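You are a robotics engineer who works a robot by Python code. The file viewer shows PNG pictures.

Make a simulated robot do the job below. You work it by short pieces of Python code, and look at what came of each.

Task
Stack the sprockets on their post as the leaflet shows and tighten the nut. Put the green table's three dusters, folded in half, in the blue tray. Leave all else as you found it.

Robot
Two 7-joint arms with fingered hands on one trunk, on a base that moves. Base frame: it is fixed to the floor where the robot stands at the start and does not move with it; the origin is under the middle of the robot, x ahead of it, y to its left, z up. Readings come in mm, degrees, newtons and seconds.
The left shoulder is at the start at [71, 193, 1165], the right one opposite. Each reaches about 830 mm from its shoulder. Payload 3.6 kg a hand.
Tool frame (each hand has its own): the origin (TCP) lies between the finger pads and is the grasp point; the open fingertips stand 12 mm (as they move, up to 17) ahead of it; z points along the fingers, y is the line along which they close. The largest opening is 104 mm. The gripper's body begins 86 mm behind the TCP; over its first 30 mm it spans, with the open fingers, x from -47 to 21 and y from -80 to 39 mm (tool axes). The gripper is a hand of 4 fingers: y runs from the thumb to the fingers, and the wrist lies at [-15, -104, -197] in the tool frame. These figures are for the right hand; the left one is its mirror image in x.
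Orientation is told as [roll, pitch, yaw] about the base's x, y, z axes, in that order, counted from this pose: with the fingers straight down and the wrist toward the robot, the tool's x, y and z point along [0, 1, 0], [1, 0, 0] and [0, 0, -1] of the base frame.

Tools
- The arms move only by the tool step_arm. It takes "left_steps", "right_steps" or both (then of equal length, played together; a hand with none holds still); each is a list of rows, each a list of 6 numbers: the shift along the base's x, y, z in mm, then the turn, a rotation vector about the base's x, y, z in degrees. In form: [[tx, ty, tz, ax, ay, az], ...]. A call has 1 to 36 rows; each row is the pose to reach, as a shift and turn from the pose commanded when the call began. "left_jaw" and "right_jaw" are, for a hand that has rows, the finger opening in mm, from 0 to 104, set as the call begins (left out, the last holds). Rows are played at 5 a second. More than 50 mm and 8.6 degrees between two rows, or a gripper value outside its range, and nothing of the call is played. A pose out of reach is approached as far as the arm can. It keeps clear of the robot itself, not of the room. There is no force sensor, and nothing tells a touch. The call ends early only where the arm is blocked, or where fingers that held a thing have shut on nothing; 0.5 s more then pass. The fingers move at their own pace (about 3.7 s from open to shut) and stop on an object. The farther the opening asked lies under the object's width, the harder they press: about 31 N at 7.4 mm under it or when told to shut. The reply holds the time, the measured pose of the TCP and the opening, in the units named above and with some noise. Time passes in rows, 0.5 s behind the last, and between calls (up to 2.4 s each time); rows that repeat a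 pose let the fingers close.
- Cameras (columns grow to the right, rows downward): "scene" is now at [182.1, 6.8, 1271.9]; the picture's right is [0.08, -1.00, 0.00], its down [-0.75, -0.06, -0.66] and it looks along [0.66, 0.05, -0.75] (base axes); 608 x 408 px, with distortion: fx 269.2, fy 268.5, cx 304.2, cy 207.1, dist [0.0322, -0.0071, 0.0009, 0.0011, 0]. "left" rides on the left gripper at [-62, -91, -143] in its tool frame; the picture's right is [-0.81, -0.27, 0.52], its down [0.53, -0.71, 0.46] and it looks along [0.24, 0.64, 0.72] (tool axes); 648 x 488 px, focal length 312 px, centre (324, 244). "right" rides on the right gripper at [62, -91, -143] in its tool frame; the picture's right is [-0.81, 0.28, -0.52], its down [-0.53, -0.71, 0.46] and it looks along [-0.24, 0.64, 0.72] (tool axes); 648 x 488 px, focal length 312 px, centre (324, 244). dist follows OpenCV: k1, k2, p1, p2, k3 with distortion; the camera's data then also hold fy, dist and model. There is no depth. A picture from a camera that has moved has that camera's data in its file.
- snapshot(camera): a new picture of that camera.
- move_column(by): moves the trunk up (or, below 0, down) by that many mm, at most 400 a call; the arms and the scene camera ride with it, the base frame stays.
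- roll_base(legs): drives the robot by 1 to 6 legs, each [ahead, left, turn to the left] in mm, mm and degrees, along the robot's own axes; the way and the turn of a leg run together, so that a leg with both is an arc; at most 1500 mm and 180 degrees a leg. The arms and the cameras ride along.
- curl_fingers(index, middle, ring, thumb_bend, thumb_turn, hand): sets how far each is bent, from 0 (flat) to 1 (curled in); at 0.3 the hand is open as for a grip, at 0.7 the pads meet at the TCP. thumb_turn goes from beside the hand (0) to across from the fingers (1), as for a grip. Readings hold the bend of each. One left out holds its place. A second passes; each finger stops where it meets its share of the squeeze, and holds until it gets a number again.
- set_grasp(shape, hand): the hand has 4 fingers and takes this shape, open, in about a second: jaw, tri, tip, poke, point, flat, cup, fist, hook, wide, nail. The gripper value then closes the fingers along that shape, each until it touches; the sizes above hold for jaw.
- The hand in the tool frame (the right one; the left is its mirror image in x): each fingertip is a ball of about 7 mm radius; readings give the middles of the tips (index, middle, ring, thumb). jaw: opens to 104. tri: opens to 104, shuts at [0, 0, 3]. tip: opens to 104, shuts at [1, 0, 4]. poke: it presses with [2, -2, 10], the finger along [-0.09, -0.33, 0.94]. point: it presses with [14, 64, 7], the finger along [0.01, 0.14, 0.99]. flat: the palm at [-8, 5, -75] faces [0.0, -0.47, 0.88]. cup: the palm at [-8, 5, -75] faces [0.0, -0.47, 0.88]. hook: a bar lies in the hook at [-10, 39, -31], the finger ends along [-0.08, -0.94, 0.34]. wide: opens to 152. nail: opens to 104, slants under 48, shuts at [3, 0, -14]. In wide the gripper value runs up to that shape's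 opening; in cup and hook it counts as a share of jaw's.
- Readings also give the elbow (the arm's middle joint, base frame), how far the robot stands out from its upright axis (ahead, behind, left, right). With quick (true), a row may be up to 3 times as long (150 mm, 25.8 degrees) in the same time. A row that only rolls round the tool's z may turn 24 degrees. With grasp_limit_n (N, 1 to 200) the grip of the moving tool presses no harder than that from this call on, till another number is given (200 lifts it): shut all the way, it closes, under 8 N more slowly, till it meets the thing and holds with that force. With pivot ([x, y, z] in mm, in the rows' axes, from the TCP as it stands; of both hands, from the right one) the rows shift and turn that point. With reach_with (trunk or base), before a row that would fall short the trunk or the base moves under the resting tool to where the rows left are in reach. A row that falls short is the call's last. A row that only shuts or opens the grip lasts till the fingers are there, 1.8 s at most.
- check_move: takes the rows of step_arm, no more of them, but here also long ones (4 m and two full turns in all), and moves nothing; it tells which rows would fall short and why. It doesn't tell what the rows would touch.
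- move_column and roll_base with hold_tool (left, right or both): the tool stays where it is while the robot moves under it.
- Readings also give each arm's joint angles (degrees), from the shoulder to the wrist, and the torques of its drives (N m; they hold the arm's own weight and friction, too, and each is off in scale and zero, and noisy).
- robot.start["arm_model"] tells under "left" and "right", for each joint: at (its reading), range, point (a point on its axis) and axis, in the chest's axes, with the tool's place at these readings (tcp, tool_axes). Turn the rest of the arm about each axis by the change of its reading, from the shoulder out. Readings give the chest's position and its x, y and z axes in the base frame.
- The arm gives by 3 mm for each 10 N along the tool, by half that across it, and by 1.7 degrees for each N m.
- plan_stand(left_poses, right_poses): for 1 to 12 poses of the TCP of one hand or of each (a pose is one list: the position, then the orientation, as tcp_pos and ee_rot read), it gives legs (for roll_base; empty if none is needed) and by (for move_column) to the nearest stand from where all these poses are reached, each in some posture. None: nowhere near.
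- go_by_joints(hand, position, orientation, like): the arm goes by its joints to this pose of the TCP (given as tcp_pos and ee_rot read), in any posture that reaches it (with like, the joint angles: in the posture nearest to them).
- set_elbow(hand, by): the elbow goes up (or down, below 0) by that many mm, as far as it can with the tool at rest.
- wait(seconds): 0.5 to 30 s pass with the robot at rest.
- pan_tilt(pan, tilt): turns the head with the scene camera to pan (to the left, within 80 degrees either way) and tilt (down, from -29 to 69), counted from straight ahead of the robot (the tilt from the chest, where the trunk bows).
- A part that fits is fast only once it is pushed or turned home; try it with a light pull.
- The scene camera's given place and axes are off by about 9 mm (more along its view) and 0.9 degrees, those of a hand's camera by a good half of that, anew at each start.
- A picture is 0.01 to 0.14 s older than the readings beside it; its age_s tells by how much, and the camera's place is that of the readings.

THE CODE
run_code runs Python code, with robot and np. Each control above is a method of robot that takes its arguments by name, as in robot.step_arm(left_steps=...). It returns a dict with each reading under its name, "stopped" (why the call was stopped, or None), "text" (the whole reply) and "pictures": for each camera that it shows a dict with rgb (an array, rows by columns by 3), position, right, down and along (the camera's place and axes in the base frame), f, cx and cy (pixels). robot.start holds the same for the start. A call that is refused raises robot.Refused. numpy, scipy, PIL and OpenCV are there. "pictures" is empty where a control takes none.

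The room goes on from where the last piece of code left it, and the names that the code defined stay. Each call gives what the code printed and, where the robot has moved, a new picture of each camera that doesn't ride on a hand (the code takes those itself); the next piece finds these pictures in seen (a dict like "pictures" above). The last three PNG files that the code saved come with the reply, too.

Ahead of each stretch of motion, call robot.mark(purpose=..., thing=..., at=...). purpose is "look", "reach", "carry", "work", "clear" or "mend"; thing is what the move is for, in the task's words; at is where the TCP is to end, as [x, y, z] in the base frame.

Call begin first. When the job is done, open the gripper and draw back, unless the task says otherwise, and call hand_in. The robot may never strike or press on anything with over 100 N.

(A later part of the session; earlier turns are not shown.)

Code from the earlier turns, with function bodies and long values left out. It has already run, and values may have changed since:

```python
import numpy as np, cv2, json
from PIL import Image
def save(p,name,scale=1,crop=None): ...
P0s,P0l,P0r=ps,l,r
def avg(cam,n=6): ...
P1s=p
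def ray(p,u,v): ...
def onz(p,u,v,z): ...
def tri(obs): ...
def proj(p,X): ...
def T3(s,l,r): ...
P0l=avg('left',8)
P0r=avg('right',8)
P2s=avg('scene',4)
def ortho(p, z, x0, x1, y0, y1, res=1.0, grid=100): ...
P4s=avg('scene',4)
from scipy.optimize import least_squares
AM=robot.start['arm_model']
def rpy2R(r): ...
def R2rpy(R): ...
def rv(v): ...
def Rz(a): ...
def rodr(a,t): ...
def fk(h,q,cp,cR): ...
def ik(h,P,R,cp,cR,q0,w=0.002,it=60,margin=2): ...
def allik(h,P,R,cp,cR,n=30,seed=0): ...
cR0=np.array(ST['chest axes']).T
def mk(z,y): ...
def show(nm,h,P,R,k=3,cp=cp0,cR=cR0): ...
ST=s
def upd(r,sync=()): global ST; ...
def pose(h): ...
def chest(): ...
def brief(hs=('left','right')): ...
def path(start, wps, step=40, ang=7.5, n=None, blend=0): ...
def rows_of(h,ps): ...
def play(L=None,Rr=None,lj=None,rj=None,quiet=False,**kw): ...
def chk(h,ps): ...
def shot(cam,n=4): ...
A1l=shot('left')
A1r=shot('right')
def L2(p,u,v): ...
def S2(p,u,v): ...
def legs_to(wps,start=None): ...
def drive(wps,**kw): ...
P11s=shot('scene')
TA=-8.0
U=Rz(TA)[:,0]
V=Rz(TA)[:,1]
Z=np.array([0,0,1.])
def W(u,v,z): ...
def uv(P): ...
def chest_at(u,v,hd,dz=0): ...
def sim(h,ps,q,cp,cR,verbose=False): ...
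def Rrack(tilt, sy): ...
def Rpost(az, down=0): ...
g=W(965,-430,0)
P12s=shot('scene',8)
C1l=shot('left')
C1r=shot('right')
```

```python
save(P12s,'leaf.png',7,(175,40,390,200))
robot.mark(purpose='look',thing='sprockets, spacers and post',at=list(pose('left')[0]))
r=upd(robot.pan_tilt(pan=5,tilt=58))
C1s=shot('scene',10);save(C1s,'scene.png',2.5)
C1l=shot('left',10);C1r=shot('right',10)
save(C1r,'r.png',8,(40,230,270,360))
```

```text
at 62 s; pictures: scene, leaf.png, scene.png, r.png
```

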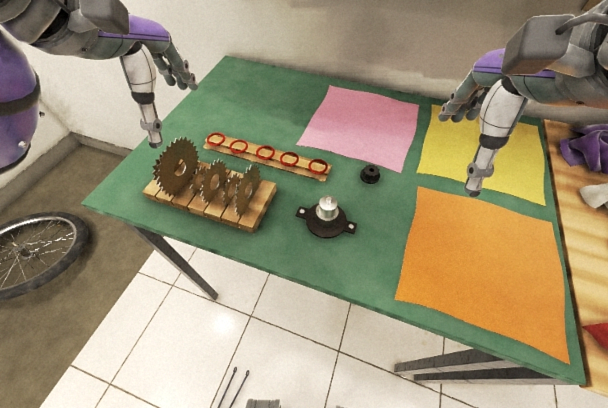

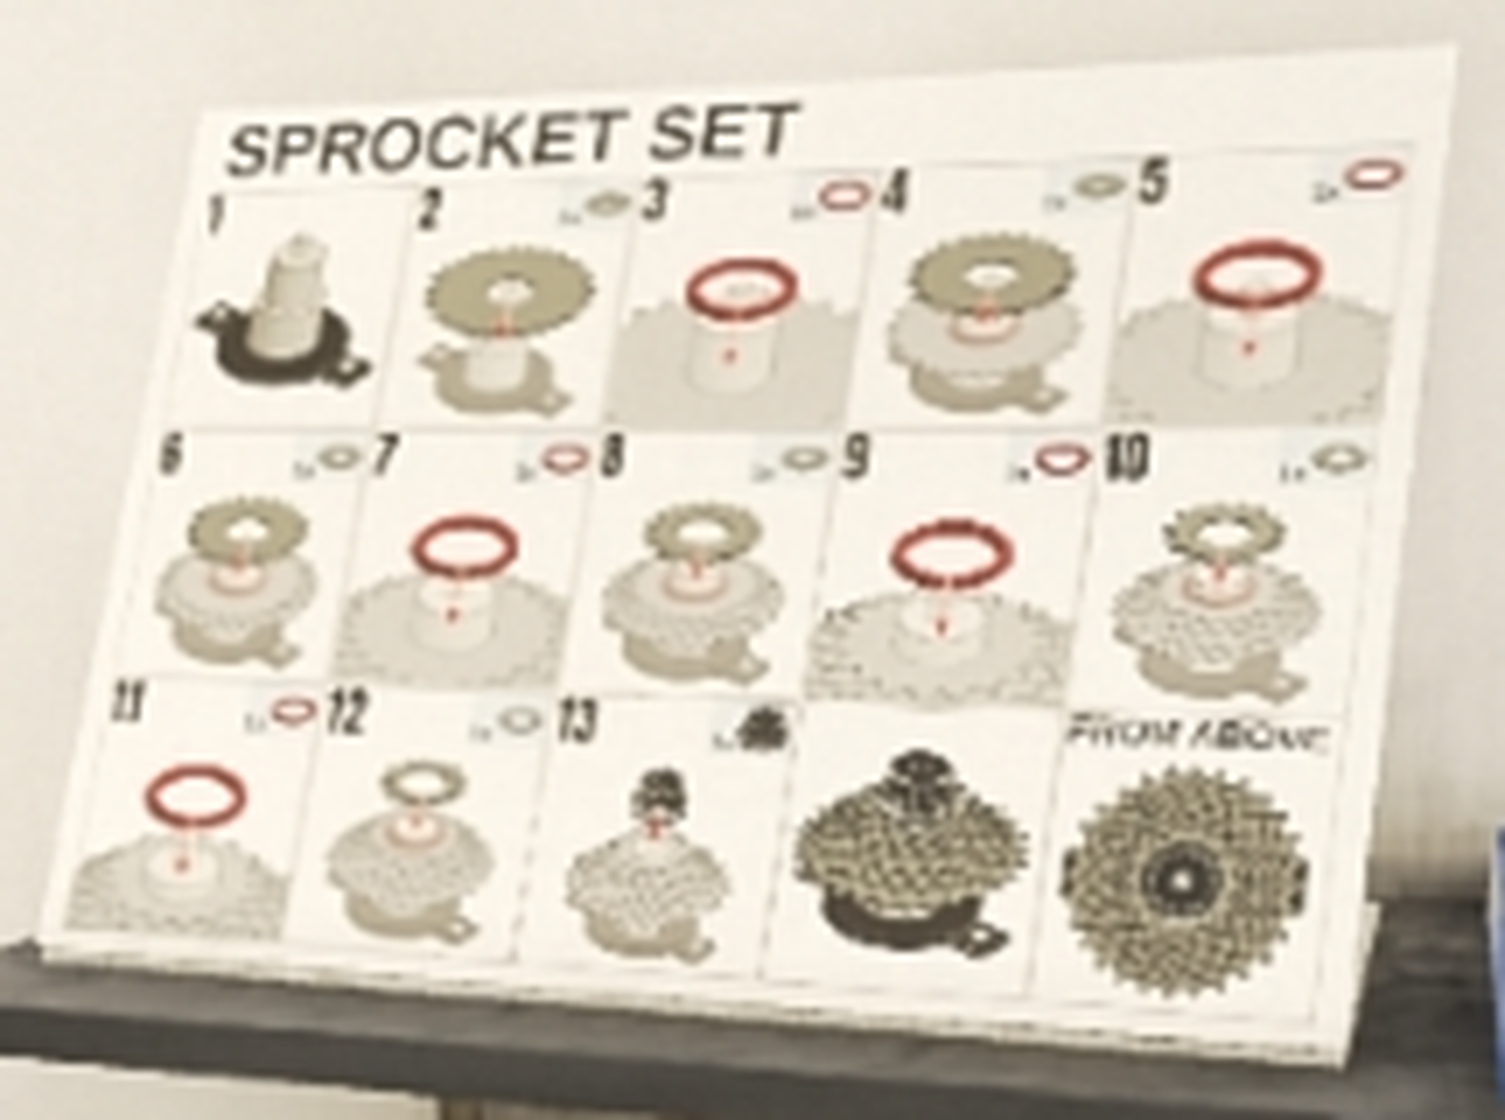

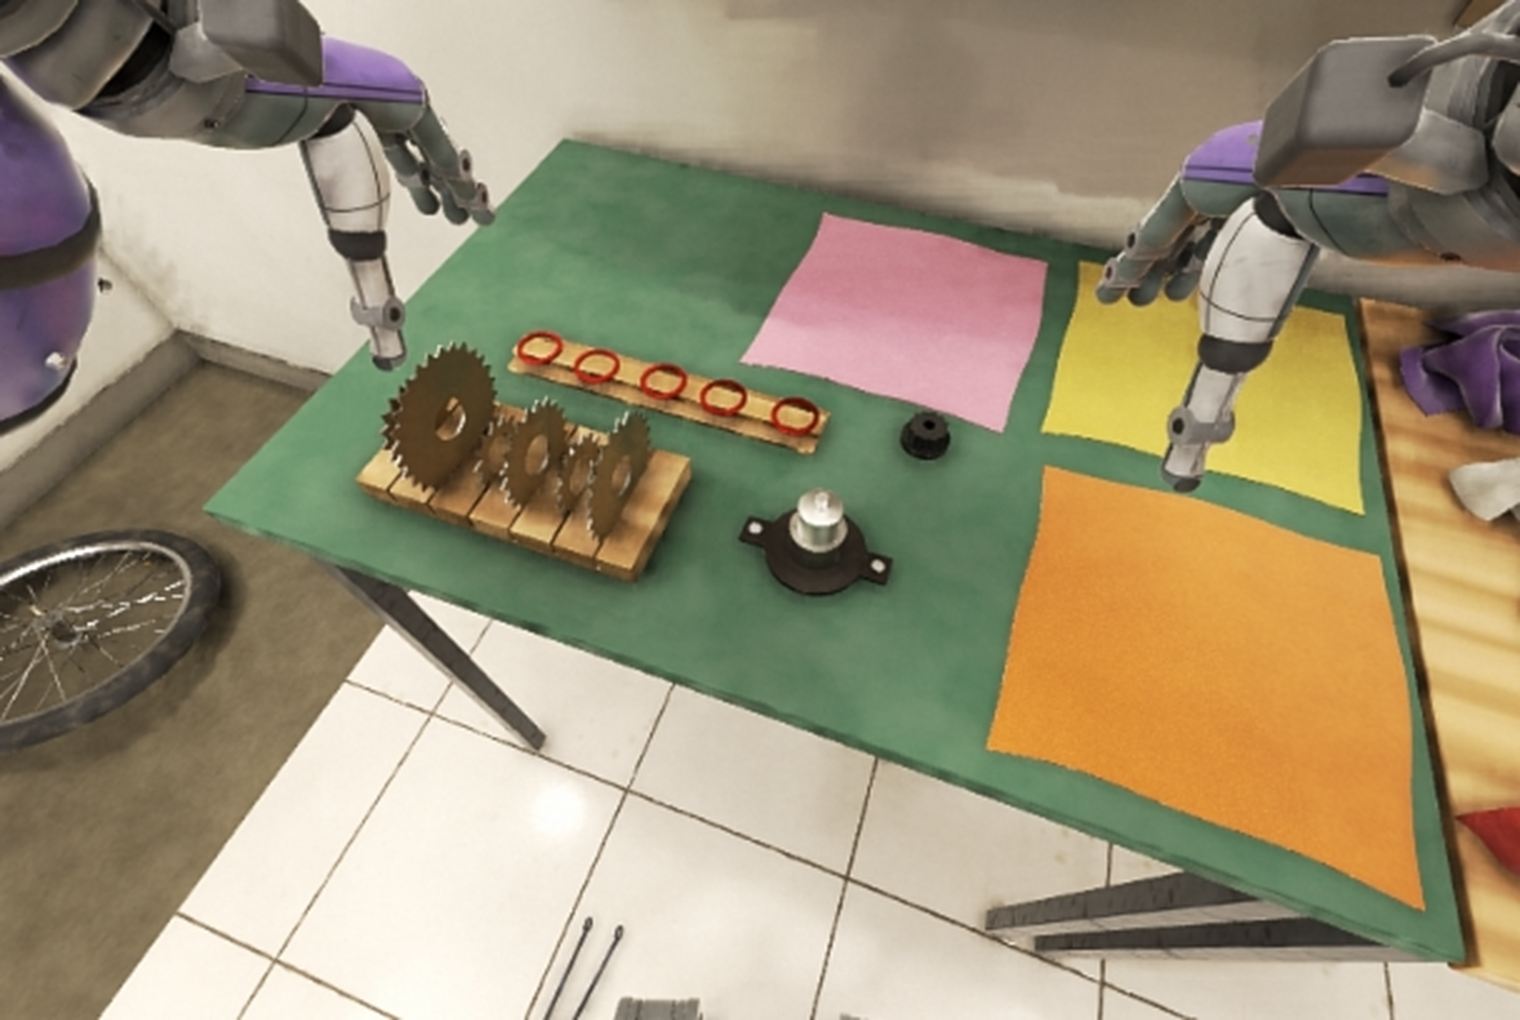

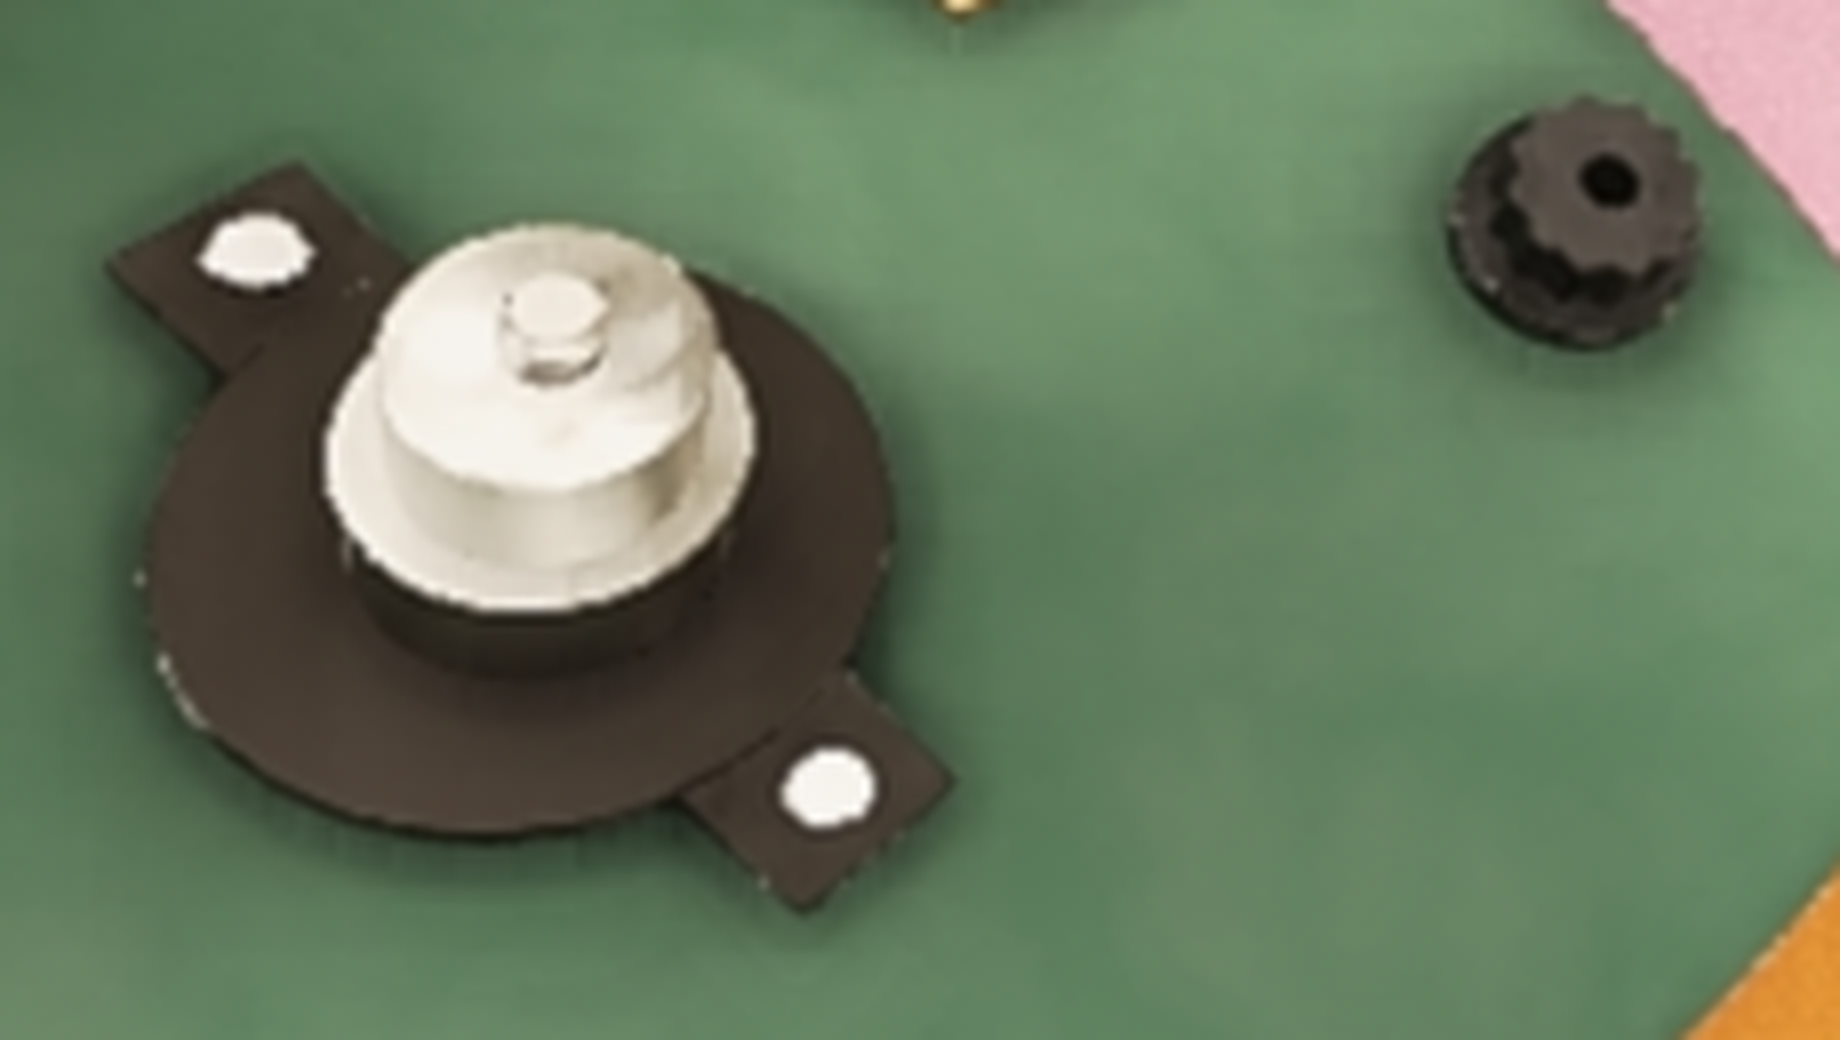

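```python
from scipy import ndimage as ndi
def rays(p,px):
    px=np.atleast_2d(np.array(px,float))
    if 'dist' in p:
        K=np.array([[p['f'],0,p['cx']],[0,p.get('fy',p['f']),p['cy']],[0,0,1]])
        xy=cv2.undistortPoints(px.reshape(-1,1,2),K,np.array(p['dist'],float)).reshape(-1,2)
    else: xy=(px-[p['cx'],p['cy']])/p['f']
    d=xy[:,:1]*np.array(p['right'])+xy[:,1:]*np.array(p['down'])+np.array(p['along'])
    return np.array(p['position'],float),d/np.linalg.norm(d,axis=1,keepdims=True)
def onplane(p,px,P0,n=(0,0,1)):
    o,d=rays(p,px);n=np.array(n,float);return o+d*(((np.array(P0)-o)@n)/(d@n))[:,None]
def redness(p):
    a=np.asarray(p['rgb'],float);return (a[...,0]-a[...,1])/(a[...,0]+a[...,1]+20)-0.8*np.maximum(a[...,1]-a[...,2],0)/(a[...,0]+a[...,1]+20)
def ring_px(p,guess_px,z=800):
    c=onplane(p,guess_px,[0,0,z])[0];rd=redness(p)
    for it in range(4):
        g=np.arange(-30,30.1,0.5);X,Y=np.meshgrid(g,g);P=c+np.stack([X.ravel(),Y.ravel(),0*X.ravel()],1)
        q=proj(p,P);val=ndi.map_coordinates(rd,[q[:,1],q[:,0]],order=1,cval=-1)
        rr=np.hypot(X,Y).ravel();hi=np.percentile(val[rr<27],92)
        m=(val>hi*0.45)&(rr<28)&(rr>12)
        A=np.c_[2*P[m,0]-2*c[0],2*P[m,1]-2*c[1],np.ones(m.sum())];b=(P[m,0]-c[0])**2+(P[m,1]-c[1])**2
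        s_=np.linalg.lstsq(A,b,rcond=None)[0];c=c+[s_[0],s_[1],0];r=np.sqrt(s_[2]+s_[0]**2+s_[1]**2)
    return proj(p,c)[0],r
for p,h in [(P0l,'left'),(P0r,'right')]:
    p['cam']=h;p['tcp']=np.array(robot.start[h+'_tcp_pos']);p['Rt']=rpy2R(robot.start[h+'_ee_rot']);p['base']=[1.6,0,0]
for p in (P0s,P1s,P2s,P4s): p['cam']='scene';p['base']=[1.6,0,0]
VIEWS=dict(P0l=P0l,P0r=P0r,P0s=P0s,A1l=A1l,A1r=A1r,C1l=C1l,C1r=C1r,C1s=C1s,P12s=P12s,P1s=P1s,P4s=P4s)
OBS={}
def add(v,name,u,w,ring=False,sig=0.6):
    p=VIEWS[v];sc=2.5 if p['cam']=='scene' else 2
    px=np.array([(u+.5)/sc-.5,(w+.5)/sc-.5])
    if ring:
        px2,r=ring_px(p,px);
        if np.linalg.norm(px2-px)>2: print('ring jump',v,name,px2-px)
        px=px2;sig=0.25
    OBS[(v,name)]=(px,sig)
RG=dict(P0s=[(765,544),(781,496),(790,451),(800,415),(811,378)],P0l=[(1104,429),(1048,352),(990,289),(950,241),(911,195)],P0r=[(290,383),(363,340),(420,299),(465,270),(509,241)],
 A1l=[(991,436),(945,366),(894,309),(861,265),(828,223)],A1r=[(259,343),(335,304),(395,267),(442,240),(487,214)],
 C1l=[(691,550),(774,523),(872,482),(971,443),(1102,393)],C1r=[None,(92,188),(177,263),(247,330),(326,406)],C1s=[(539,348),(596,366),(662,381),(723,398),(795,416)],
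 P12s=[(466,888),(528,906),(601,922),(668,938),(750,958)],P4s=[(189,488),(151,428),(104,375),(70,328),None])
for v,l_ in RG.items():
    for i,g in enumerate(l_):
        if g: add(v,'ring%d'%i,*g,ring=True)
for v,name,u,w in [
 ('P0s','pinkFL',748,421),('P0l','pinkFL',878,301),('P0r','pinkFL',401,236),('A1l','pinkFL',799,324),('A1r','pinkFL',379,206),('C1l','pinkFL',928,390),('C1r','pinkFL',316,305),('C1s','pinkFL',740,362),('P12s','pinkFL',688,885),
 ('P0s','pinkFR',790,304),('P0l','pinkFR',790,151),('P0r','pinkFR',553,160),('A1l','pinkFR',723,184),('A1r','pinkFR',536,137),('C1r','pinkFR',565,554),('C1s','pinkFR',1003,432),('P12s','pinkFR',982,961),('P1s','pinkFR',1111,884),
 ('P0s','pinkBL',535,385),('P0r','pinkBL',141,6),('C1l','pinkBL',836,183),('C1r','pinkBL',541,222),('C1s','pinkBL',824,213),('P12s','pinkBL',766,711),('P1s','pinkBL',812,907),
 ('P0s','pinkBR',614,281),('P0l','pinkBR',584,282),('A1l','pinkBR',535,312),('C1r','pinkBR',716,405),('C1s','pinkBR',1047,264),('P12s','pinkBR',980,750),('P1s','pinkBR',907,804),
 ('P0s','yelFL',787,292),('P0l','yelFL',767,146),('P0r','yelFL',558,144),('A1l','yelFL',704,179),('A1r','yelFL',541,122),('C1r','yelFL',606,573),('C1s','yelFL',1042,430),('P12s','yelFL',1025,958),('P1s','yelFL',1104,864),
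 ('P0s','yelFR',819,210),('P0l','yelFR',719,54),('P0r','yelFR',650,103),('A1l','yelFR',663,91),('A1r','yelFR',634,84),('C1r','yelFR',837,805),('C1s','yelFR',1364,514),('P1s','yelFR',1138,773),
 ('P0s','orBL',815,291),('P0l','orBL',801,117),('P0r','orBL',588,166),('A1l','orBL',733,152),('A1r','orBL',571,145),('C1r','orBL',584,614),('C1s','orBL',1045,465),('P1s','orBL',1141,870),
 ('P0s','orFL',1006,317),('P0r','orFL',752,317),('A1r','orFL',733,297),('C1s','orFL',986,749),('P1s','orFL',1450,991),
 ('P0s','orFR',1006,229),('P0r','orFR',803,244),('A1r','orFR',786,226),('C1s','orFR',1424,910),('P1s','orFR',1413,851),
 ('P0l','screwL',1066,108),('A1l','screwL',964,140),('C1l','screwL',1249,590),('C1r','screwL',144,522),('C1s','screwL',755,527),
 ('C1r','screwR',287,656),('C1s','screwR',878,566),
 ('P0s','nut',808,318),('P0l','nut',833,140),('P0r','nut',555,180),('A1l','nut',761,172),('A1r','nut',535,157),('C1r','nut',482,505),('C1s','nut',928,424),('P12s','nut',900,959),
 ('P0r','stud',665,258),('A1r','stud',643,231),('A1l','stud',920,35),('C1r','stud',219,537),('P0s','stud',926,317),
 ]: add(v,name,u,w)
def camcorr(p,d,bo=None):
    # d: 3 shift (camera axes), 3 rot (deg, camera axes), 1 focal scale
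    q=dict(p);Rc=np.stack([p['right'],p['down'],p['along']],1).astype(float)
    u_,_,vt=np.linalg.svd(Rc);Rc=u_@vt
    pos=np.array(p['position'],float)+Rc@d[:3];Rc=Rc@rv(d[3:6])
    if bo is not None:
        b=np.array([p['base'][0],p['base'][1],0]);pos=Rz(bo[2])@(pos-b)+b+[bo[0],bo[1],0];Rc=Rz(bo[2])@Rc
    q['position']=pos;q['right'],q['down'],q['along']=Rc.T
    q['f']=p['f']*(1+d[6]/100)
    if 'fy' in p:q['fy']=p['fy']*(1+d[6]/100)
    return q
def stand(p): 
    b=p['base'];return 0 if abs(b[0]-1.6)<1 else 1 if abs(b[0]+11.3)<1 else 2
def BA(verbose=True):
    global CAL,PTS
    names=sorted({n for v,n in OBS});cams=['left','right','scene']
    X0=[]
    for n in names:
        o=[(VIEWS[v],*OBS[(v,m)][0]) for v,m in OBS if m==n];X0.append(tri(o)[0] if len(o)>1 else onz(*o[0],780))
    x0=np.r_[np.zeros(21+6),np.ravel(X0)]
    pri=np.r_[[3,3,3,.35,.35,.35,.05]*2,[5,5,7,.55,.55,.55,.05],[3,3,.2,3,3,.2]]
    byv={}
    for (v,n),(px,sg) in OBS.items(): byv.setdefault(v,[]).append((names.index(n),px,sg))
    flat=[i for i,n in enumerate(names) if n[:2] in('pi','ye','or')];rg=[i for i,n in enumerate(names) if n[:4]=='ring']
    def res(x):
        X=x[27:].reshape(-1,3);out=[x[:27]/pri]
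        for v,l_ in byv.items():
            p=VIEWS[v];k=cams.index(p['cam']);s_=stand(p)
            q=camcorr(p,x[7*k:7*k+7],None if s_==2 else x[21+3*s_:24+3*s_])
            out.append(((proj(q,X[[a[0] for a in l_]])-np.array([a[1] for a in l_]))/np.array([a[2] for a in l_])[:,None]).ravel())
        out.append((X[flat,2]-X[flat,2].mean())/0.7);out.append((X[rg,2]-X[rg,2].mean())/0.1)
        return np.concatenate(out)
    o=least_squares(res,x0,loss='soft_l1',f_scale=1.5);x=o.x
    CAL={c:x[7*k:7*k+7] for k,c in enumerate(cams)};PTS=dict(zip(names,x[27:].reshape(-1,3)));CAL['bo']=x[21:27].reshape(2,3)
    sd=np.sqrt(np.diag(np.linalg.inv(o.jac.T@o.jac)))
    if verbose:
        with np.printoptions(precision=2):
            print('rms',np.sqrt(np.mean(o.fun**2)))
            for k,c in enumerate(cams): print(c,CAL[c],'+-',sd[7*k:7*k+7])
            print(CAL['bo'])
        for i,n in enumerate(names): print(n,uv(PTS[n]),sd[27+3*i:30+3*i])
        for v,l_ in byv.items():
            q=cc(VIEWS[v]);e=np.array([np.linalg.norm(proj(q,PTS[names[a[0]]])[0]-a[1]) for a in l_]);print(v,'mean %.2f max %.2f'%(e.mean(),e.max()),names[l_[e.argmax()][0]])
def cc(p):
    s_=stand(p);return camcorr(p,CAL[p['cam']],None if s_==2 else CAL['bo'][s_])
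BA()
```

```text
rms 0.713112005191787
left [ 0.38  1.09 11.47 -0.18 -0.3  -0.17  0.  ] +- [1.06 0.77 1.29 0.08 0.12 0.09 0.05]
right [ 3.52 -3.4  -4.09  0.49 -0.53 -0.22  0.01] +- [1.06 0.8  1.08 0.08 0.09 0.08 0.05]
scene [-2.63 -3.72  3.08  0.55  0.18  0.23 -0.  ] +- [1.11 0.83 0.6  0.08 0.07 0.03 0.05]
[[ 1.   -0.16  0.05]
 [ 1.19 -0.19  0.03]]
nut [925.9 137.6 819.3] [0.8 1.3 1.6]
orBL [1028.3  143.9  798.1] [1.  1.3 1.7]
orFL [1019.4 -108.1  797.9] [1.2 1.  1.7]
orFR [1269.  -113.1  798.4] [1.7 1.  1.8]
pinkBL [749.8 426.5 798.9] [0.9 2.1 1.7]
pinkBR [998.1 421.6 797.4] [1.2 2.  1.8]
pinkFL [741.3 173.5 798.5] [0.7 1.3 1.6]
pinkFR [989.  169.5 797.6] [0.9 1.4 1.7]
ring0 [562.3 116.1 811.3] [0.9 1.2 1.4]
ring1 [623.4 113.1 811.3] [0.8 1.2 1.4]
ring2 [689.1 115.8 811.3] [0.7 1.2 1.4]
ring3 [747.1 115.4 811.3] [0.6 1.1 1.4]
ring4 [814.  115.9 811.3] [0.6 1.1 1.4]
screwL [818.2   0.2 803.7] [0.7 0.9 1.6]
screwR [919.   -1.2 804.2] [0.9 1.5 4. ]
stud [868.7  -0.3 870.9] [0.8 1.  1.4]
yelFL [1021.5  182.9  797.1] [1.  1.4 1.7]
yelFR [1270.8  176.6  798.1] [1.7 1.5 1.8]
P0s mean 0.41 max 1.00 yelFR
P0l mean 0.36 max 0.99 yelFL
P0r mean 0.44 max 1.09 orFL
A1l mean 0.49 max 1.97 stud
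A1r mean 0.43 max 1.11 pinkFL
C1l mean 0.28 max 0.64 pinkBL
C1r mean 0.38 max 0.77 nut
C1s mean 0.29 max 0.74 pinkBR
P12s mean 0.31 max 0.66 nut
P4s mean 0.05 max 0.09 ring3
P1s mean 0.70 max 1.42 orBL
at 62 s; pictures: none, as the robot has not moved
```

```python
def tips(h,st=None):
    st=st or ST;P=np.array(st[h+'_tcp_pos']);R=rpy2R(st[h+'_ee_rot']);return np.array(st[h+'_fingertips'])@R.T+P
def circ(c,r,n=(0,0,1),k=72):
    n=np.array(n,float);n/=np.linalg.norm(n);a=np.cross(n,[1,0,0] if abs(n[0])<.9 else [0,1,0]);a/=np.linalg.norm(a);b=np.cross(n,a)
    t=np.linspace(0,2*np.pi,k,endpoint=False);return np.array(c)+r*(np.cos(t)[:,None]*a+np.sin(t)[:,None]*b)
def view(p,crop=None,sc=4,pts=(),curves=(),balls=(),gamma=1):
    H_,W_=p['rgb'].shape[:2];crop=crop or (0,0,W_,H_);crop=[int(round(a)) for a in crop]
    a=np.clip(np.asarray(p['rgb'],float),0,255)
    if gamma!=1:a=255*(a/255)**gamma
    im=Image.fromarray(a.astype(np.uint8)).crop(crop);im=np.array(im.resize((int(im.width*sc),int(im.height*sc)),Image.BICUBIC))
    f=lambda q:(np.atleast_2d(q)-crop[:2]+.5)*sc-.5
    cols=[(0,255,255),(255,255,0),(255,0,255),(0,120,255),(0,255,0),(255,255,255)]
    for i,X in enumerate(pts):
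        for q in f(proj(p,X)): cv2.drawMarker(im,(int(round(q[0])),int(round(q[1]))),cols[i%6],cv2.MARKER_CROSS,9,1)
    for i,X in enumerate(curves):
        for q in f(proj(p,X)): cv2.circle(im,(int(q[0]*16),int(q[1]*16)),14,cols[i%6],-1,cv2.LINE_AA,4)
    for X in balls:
        for q in f(proj(p,circ(X,7,X-p['position'],30))): cv2.circle(im,(int(q[0]*16),int(q[1]*16)),14,(255,0,0),-1,cv2.LINE_AA,4)
    return im
def around(p,X,w,h=None):
    q=proj(p,X)[0];h=h or w;return (q[0]-w,q[1]-h,q[0]+w,q[1]+h)
def out(name,*ims,vert=False):
    ax=0 if vert else 1;m=max(i.shape[1-ax] for i in ims)
    ims=[np.pad(i,[(0,m-i.shape[0]) if ax==1 else (0,4),(0,m-i.shape[1]) if ax==0 else (0,4),(0,0)]) for i in ims]
    im=np.concatenate(ims,ax)
    if name: Image.fromarray(im).save(name)
    return im
tl,tr=tips('left'),tips('right')
out('a.png',view(C1l,(240,170,420,470),4,balls=tl),view(cc(C1l),(240,170,420,470),4,balls=tl))
out('b.png',view(C1r,(240,170,420,470),4,balls=tr),view(cc(C1r),(240,170,420,470),4,balls=tr))
out('c.png',view(cc(C1s),(110,30,220,160),7,balls=tl),view(cc(C1s),(420,70,530,205),7,balls=tr))
```

```text
at 62 s; pictures: a.png, b.png, c.png
```

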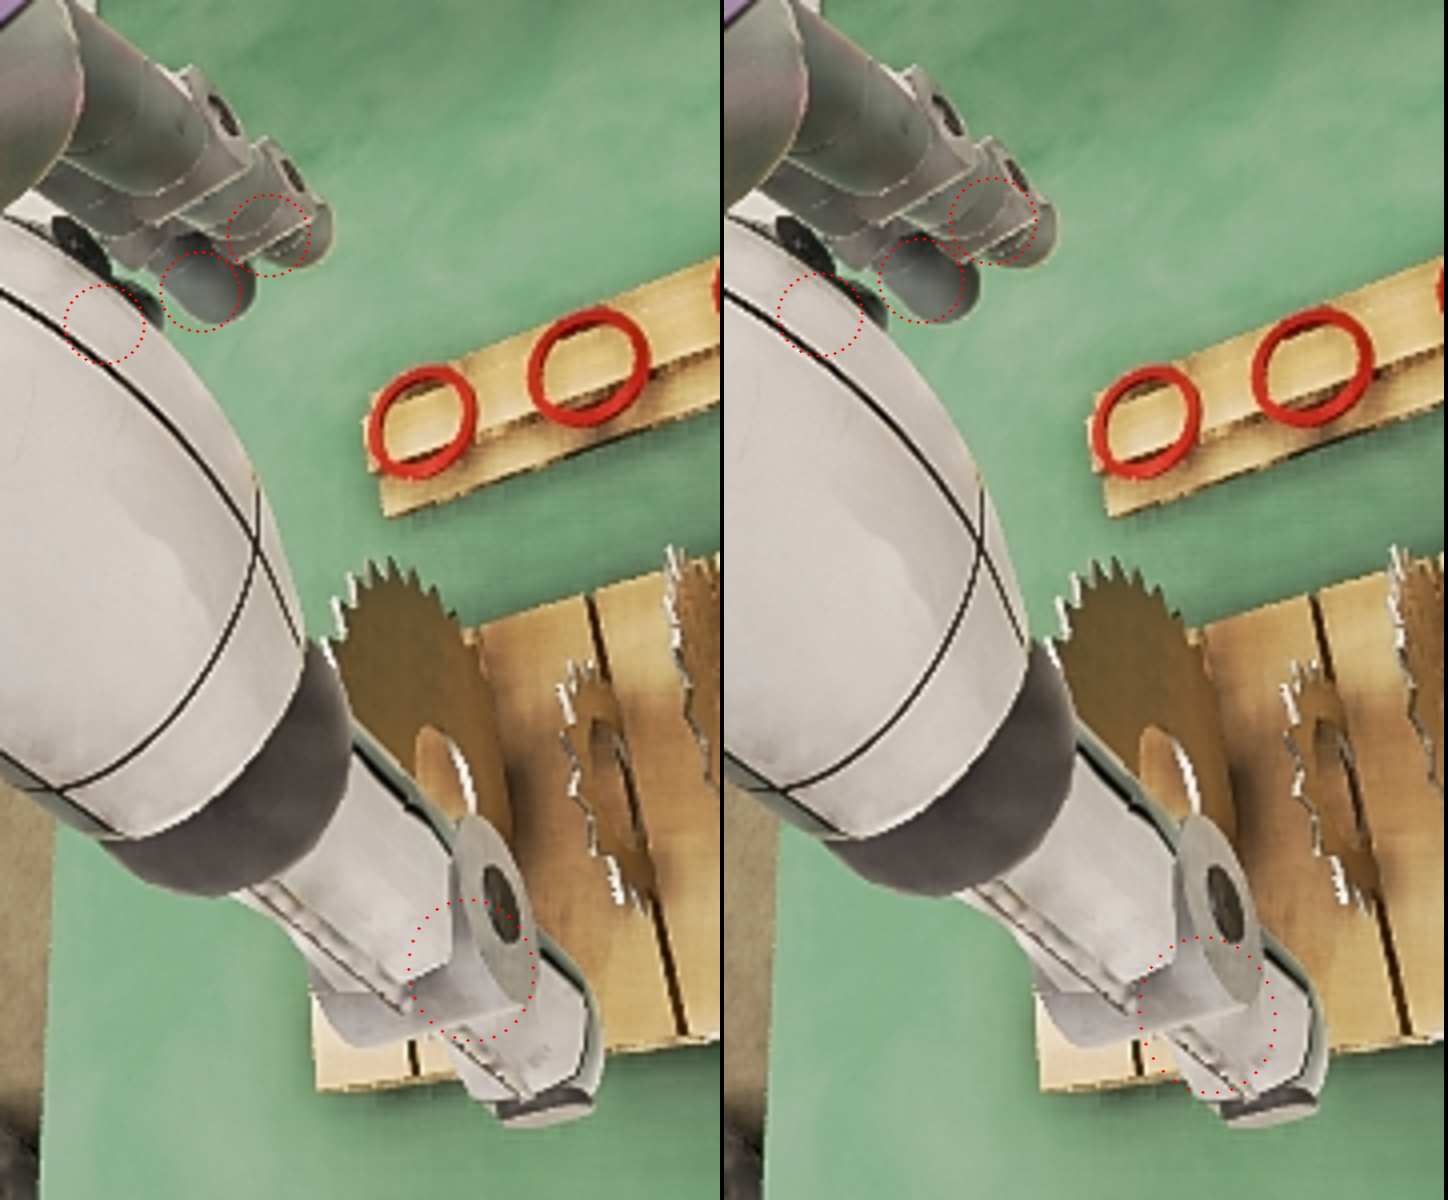

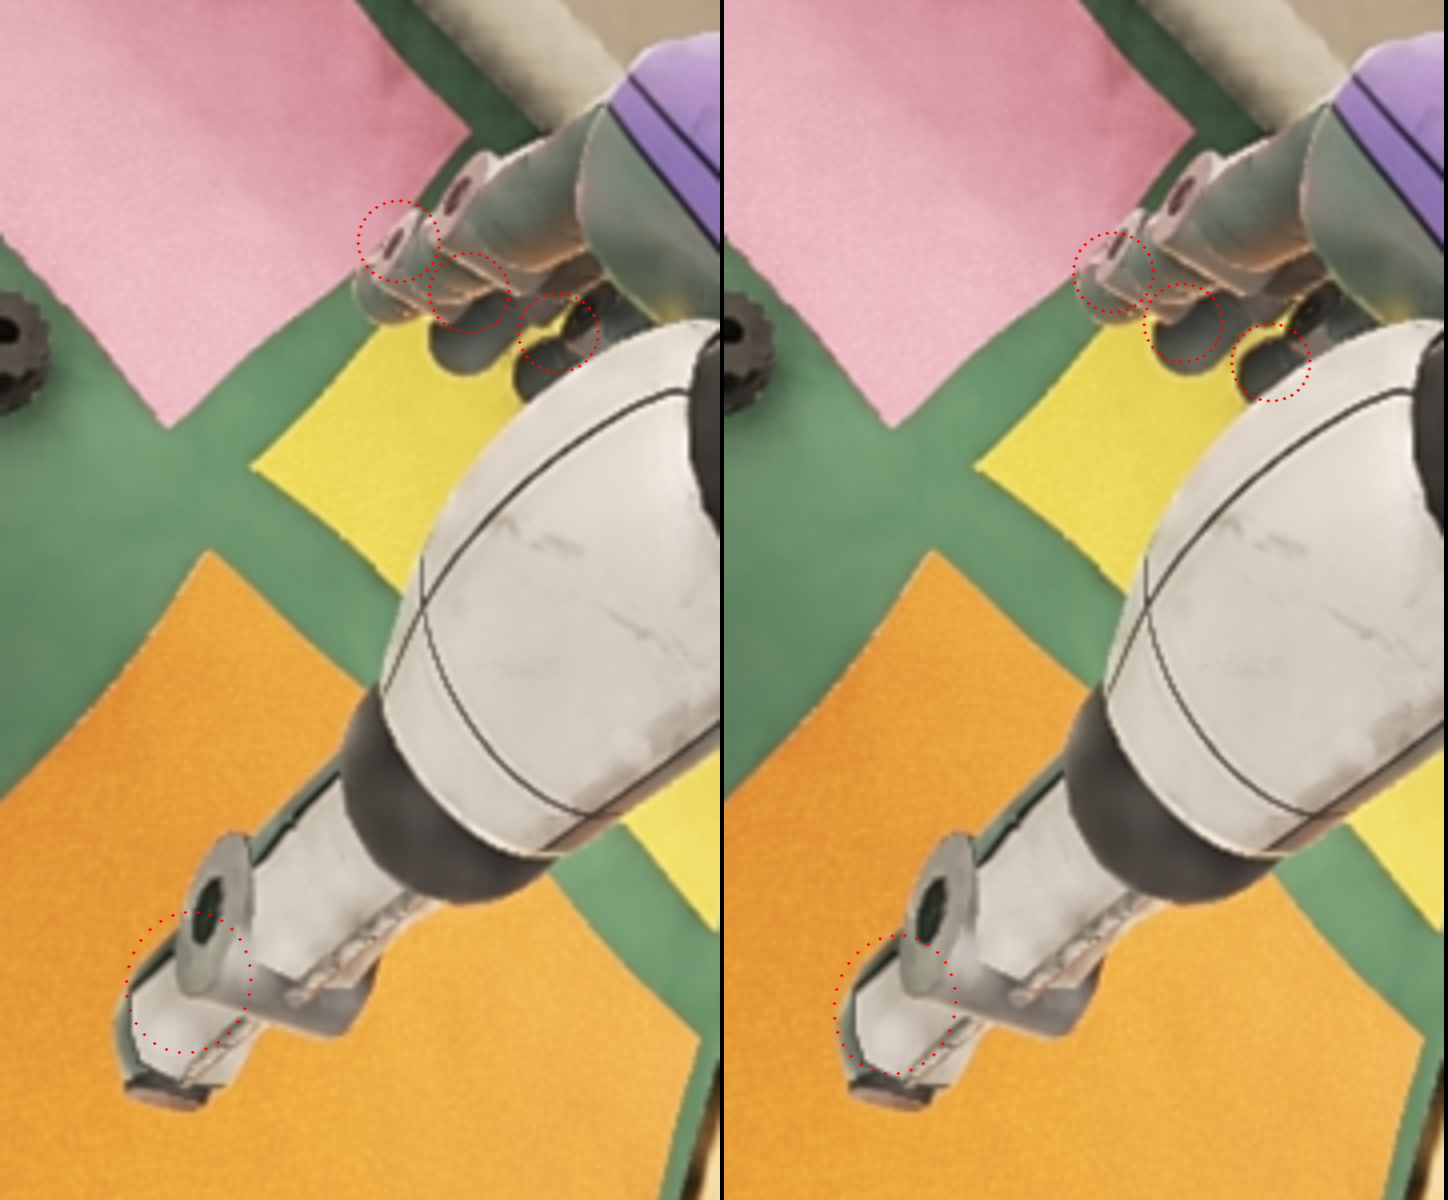

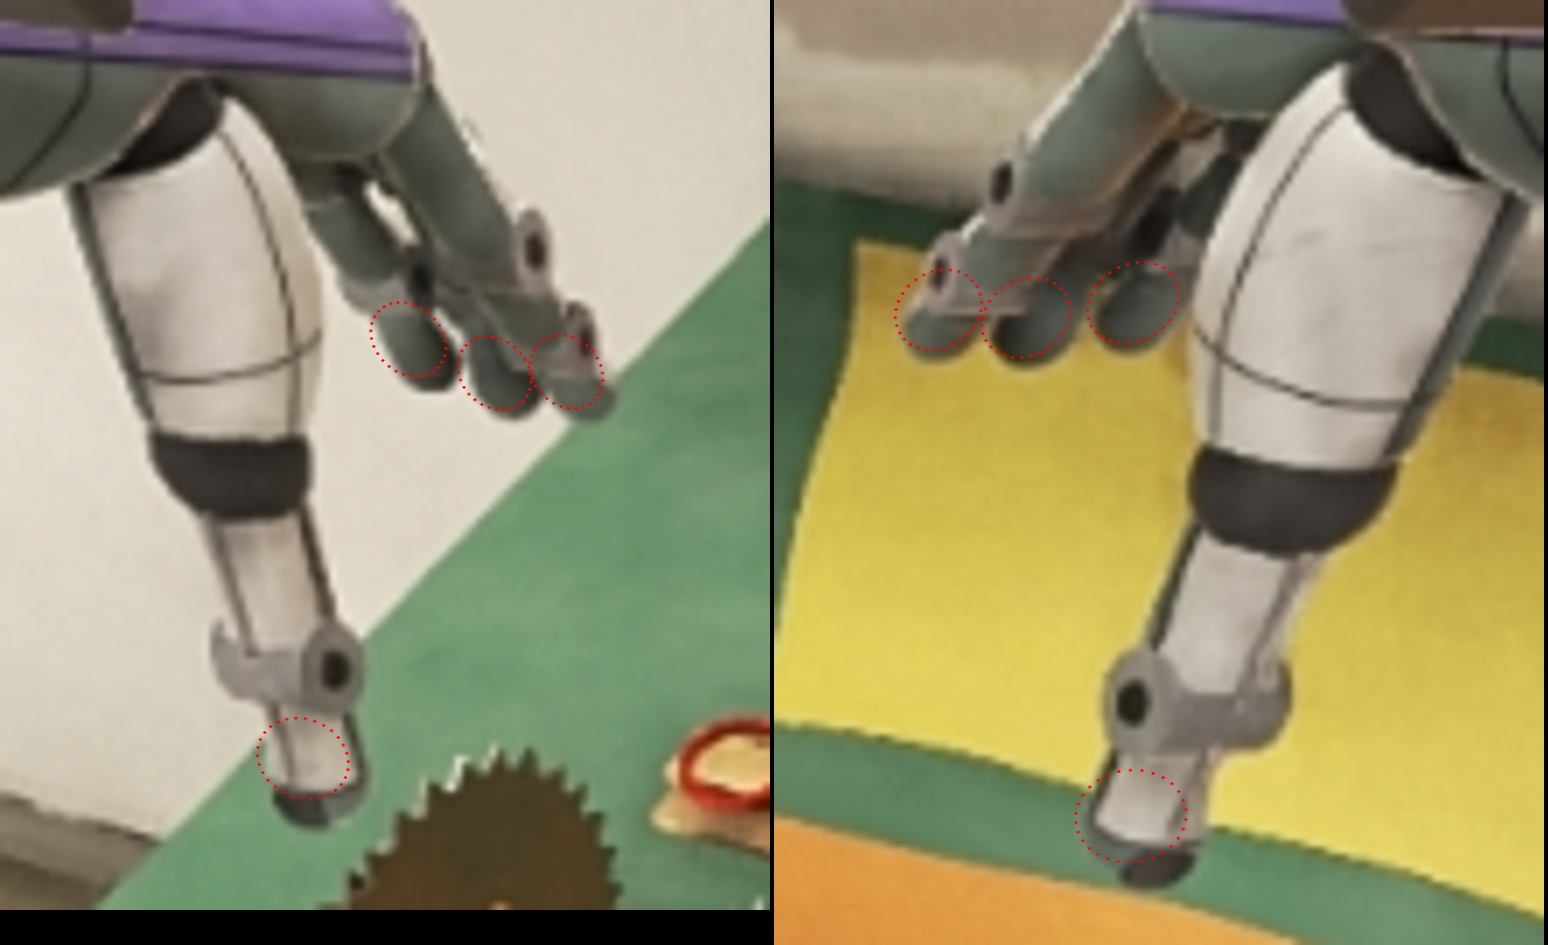

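```python
def T(*a):
    o=[]
    for p,u,w in a:
        sc=2.5 if p['cam']=='scene' else 2
        o.append((cc(p),(u+.5)/sc-.5,(w+.5)/sc-.5))
    X,e=tri(o);return uv(X),e
print('rack top FR',T((C1l,1166,805),(C1s,640,569),(P0r,0,0)) if 0 else T((C1l,1166,805),(C1s,640,569)))
print('rack top BR',T((C1l,1036,558),(C1s,691,459),(C1r,110,376),(A1l,962,190),(P0l,1068,164)))
print('rack top FL',T((C1l,637,882),(C1s,357,479),(P0r,488,629)))
print('rack top BL',T((A1l,1220,422),(P0r,335,513)))
def orthoUV(p,z,u0,u1,v0,v1,res=0.5,grid=20):
    us=np.arange(u0,u1,res);vs=np.arange(v1,v0,-res);Vv,Uu=np.meshgrid(vs,us,indexing='ij')
    P=Uu.reshape(-1,1)*U+Vv.reshape(-1,1)*V+z*Z
    return _samp(p,P,Uu.shape,us,vs,grid)
def orthoVZ(p,u,v0,v1,z0,z1,res=0.3,grid=20):
    us=np.arange(v0,v1,res);vs=np.arange(z1,z0,-res);Vv,Uu=np.meshgrid(vs,us,indexing='ij')
    P=Uu.reshape(-1,1)*V+Vv.reshape(-1,1)*Z+u*U
    return _samp(p,P,Uu.shape,us,vs,grid)
def _samp(p,P,shape,us,vs,grid):
    q=proj(p,P);q[(P-p['position'])@p['along']<=0]=-100
    m=cv2.remap(np.asarray(p['rgb'],np.float32),q[:,0].reshape(shape).astype(np.float32),q[:,1].reshape(shape).astype(np.float32),cv2.INTER_CUBIC)
    m=np.clip(m,0,255).astype(np.uint8).copy()
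    if grid:
        for a in np.arange(np.ceil(us[0]/grid)*grid,us[-1],grid):
            c=int(round((a-us[0])/(us[1]-us[0])));m[::4,c]=(0,255,255);cv2.putText(m,str(int(a)),(c+2,12),0,0.38,(255,255,255),1)
        for a in np.arange(np.ceil(vs[-1]/grid)*grid,vs[0],grid):
            c=int(round((a-vs[0])/(vs[1]-vs[0])));m[min(c,len(m)-1),::4]=(0,255,255);cv2.putText(m,str(int(a)),(2,c-2),0,0.38,(255,255,255),1)
    return m
out('a.png',orthoUV(cc(C1l),820,490,780,-90,70,0.25),orthoUV(cc(C1s),820,490,780,-90,70,0.25),vert=True)
```

```text
rack top FR (array([751.1, -71.8, 815.9]), [2.9, 2.9])
rack top BR (array([748.8,  35.3, 820.2]), [0.1, 1.6, 0.9, 0.4, 0.9])
rack top FL (array([507.4, -72.4, 820.7]), [0.7, 1.3, 1.4])
rack top BL (array([507.5,  36.4, 821.9]), [0.5, 0.5])
at 62 s; pictures: a.png
```

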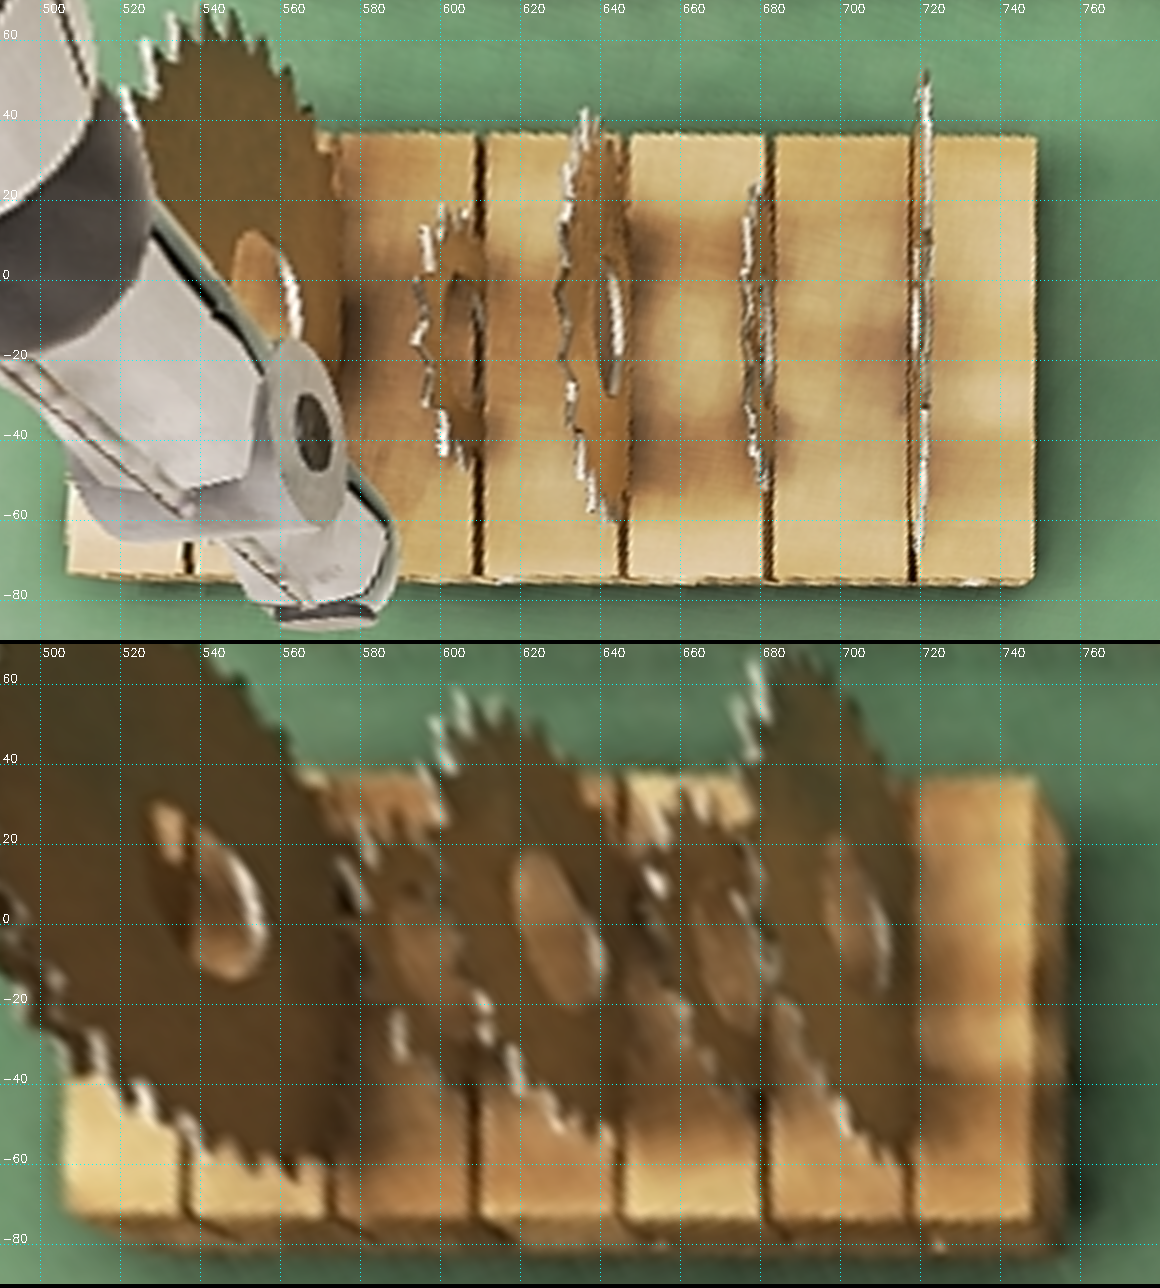

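```python
SL=[537.3,573.5,609.7,645.8,682.0,718.3]
def face(p,u): return orthoVZ(cc(p),u,-95,60,795,945,0.3)
out('a.png',out(None,face(P0r,SL[0]),face(P0r,SL[1]),face(C1s,SL[1])),out(None,face(A1l,SL[3]),face(A1l,SL[5]),face(P0r,SL[5])),vert=True)
out('b.png',out(None,face(C1l,SL[2]),face(C1s,SL[2]),face(C1s,SL[3])),out(None,face(P0l,SL[4]),face(C1s,SL[4]),face(P0l,SL[3])),vert=True)
```

```text
at 62 s; pictures: a.png, b.png
```

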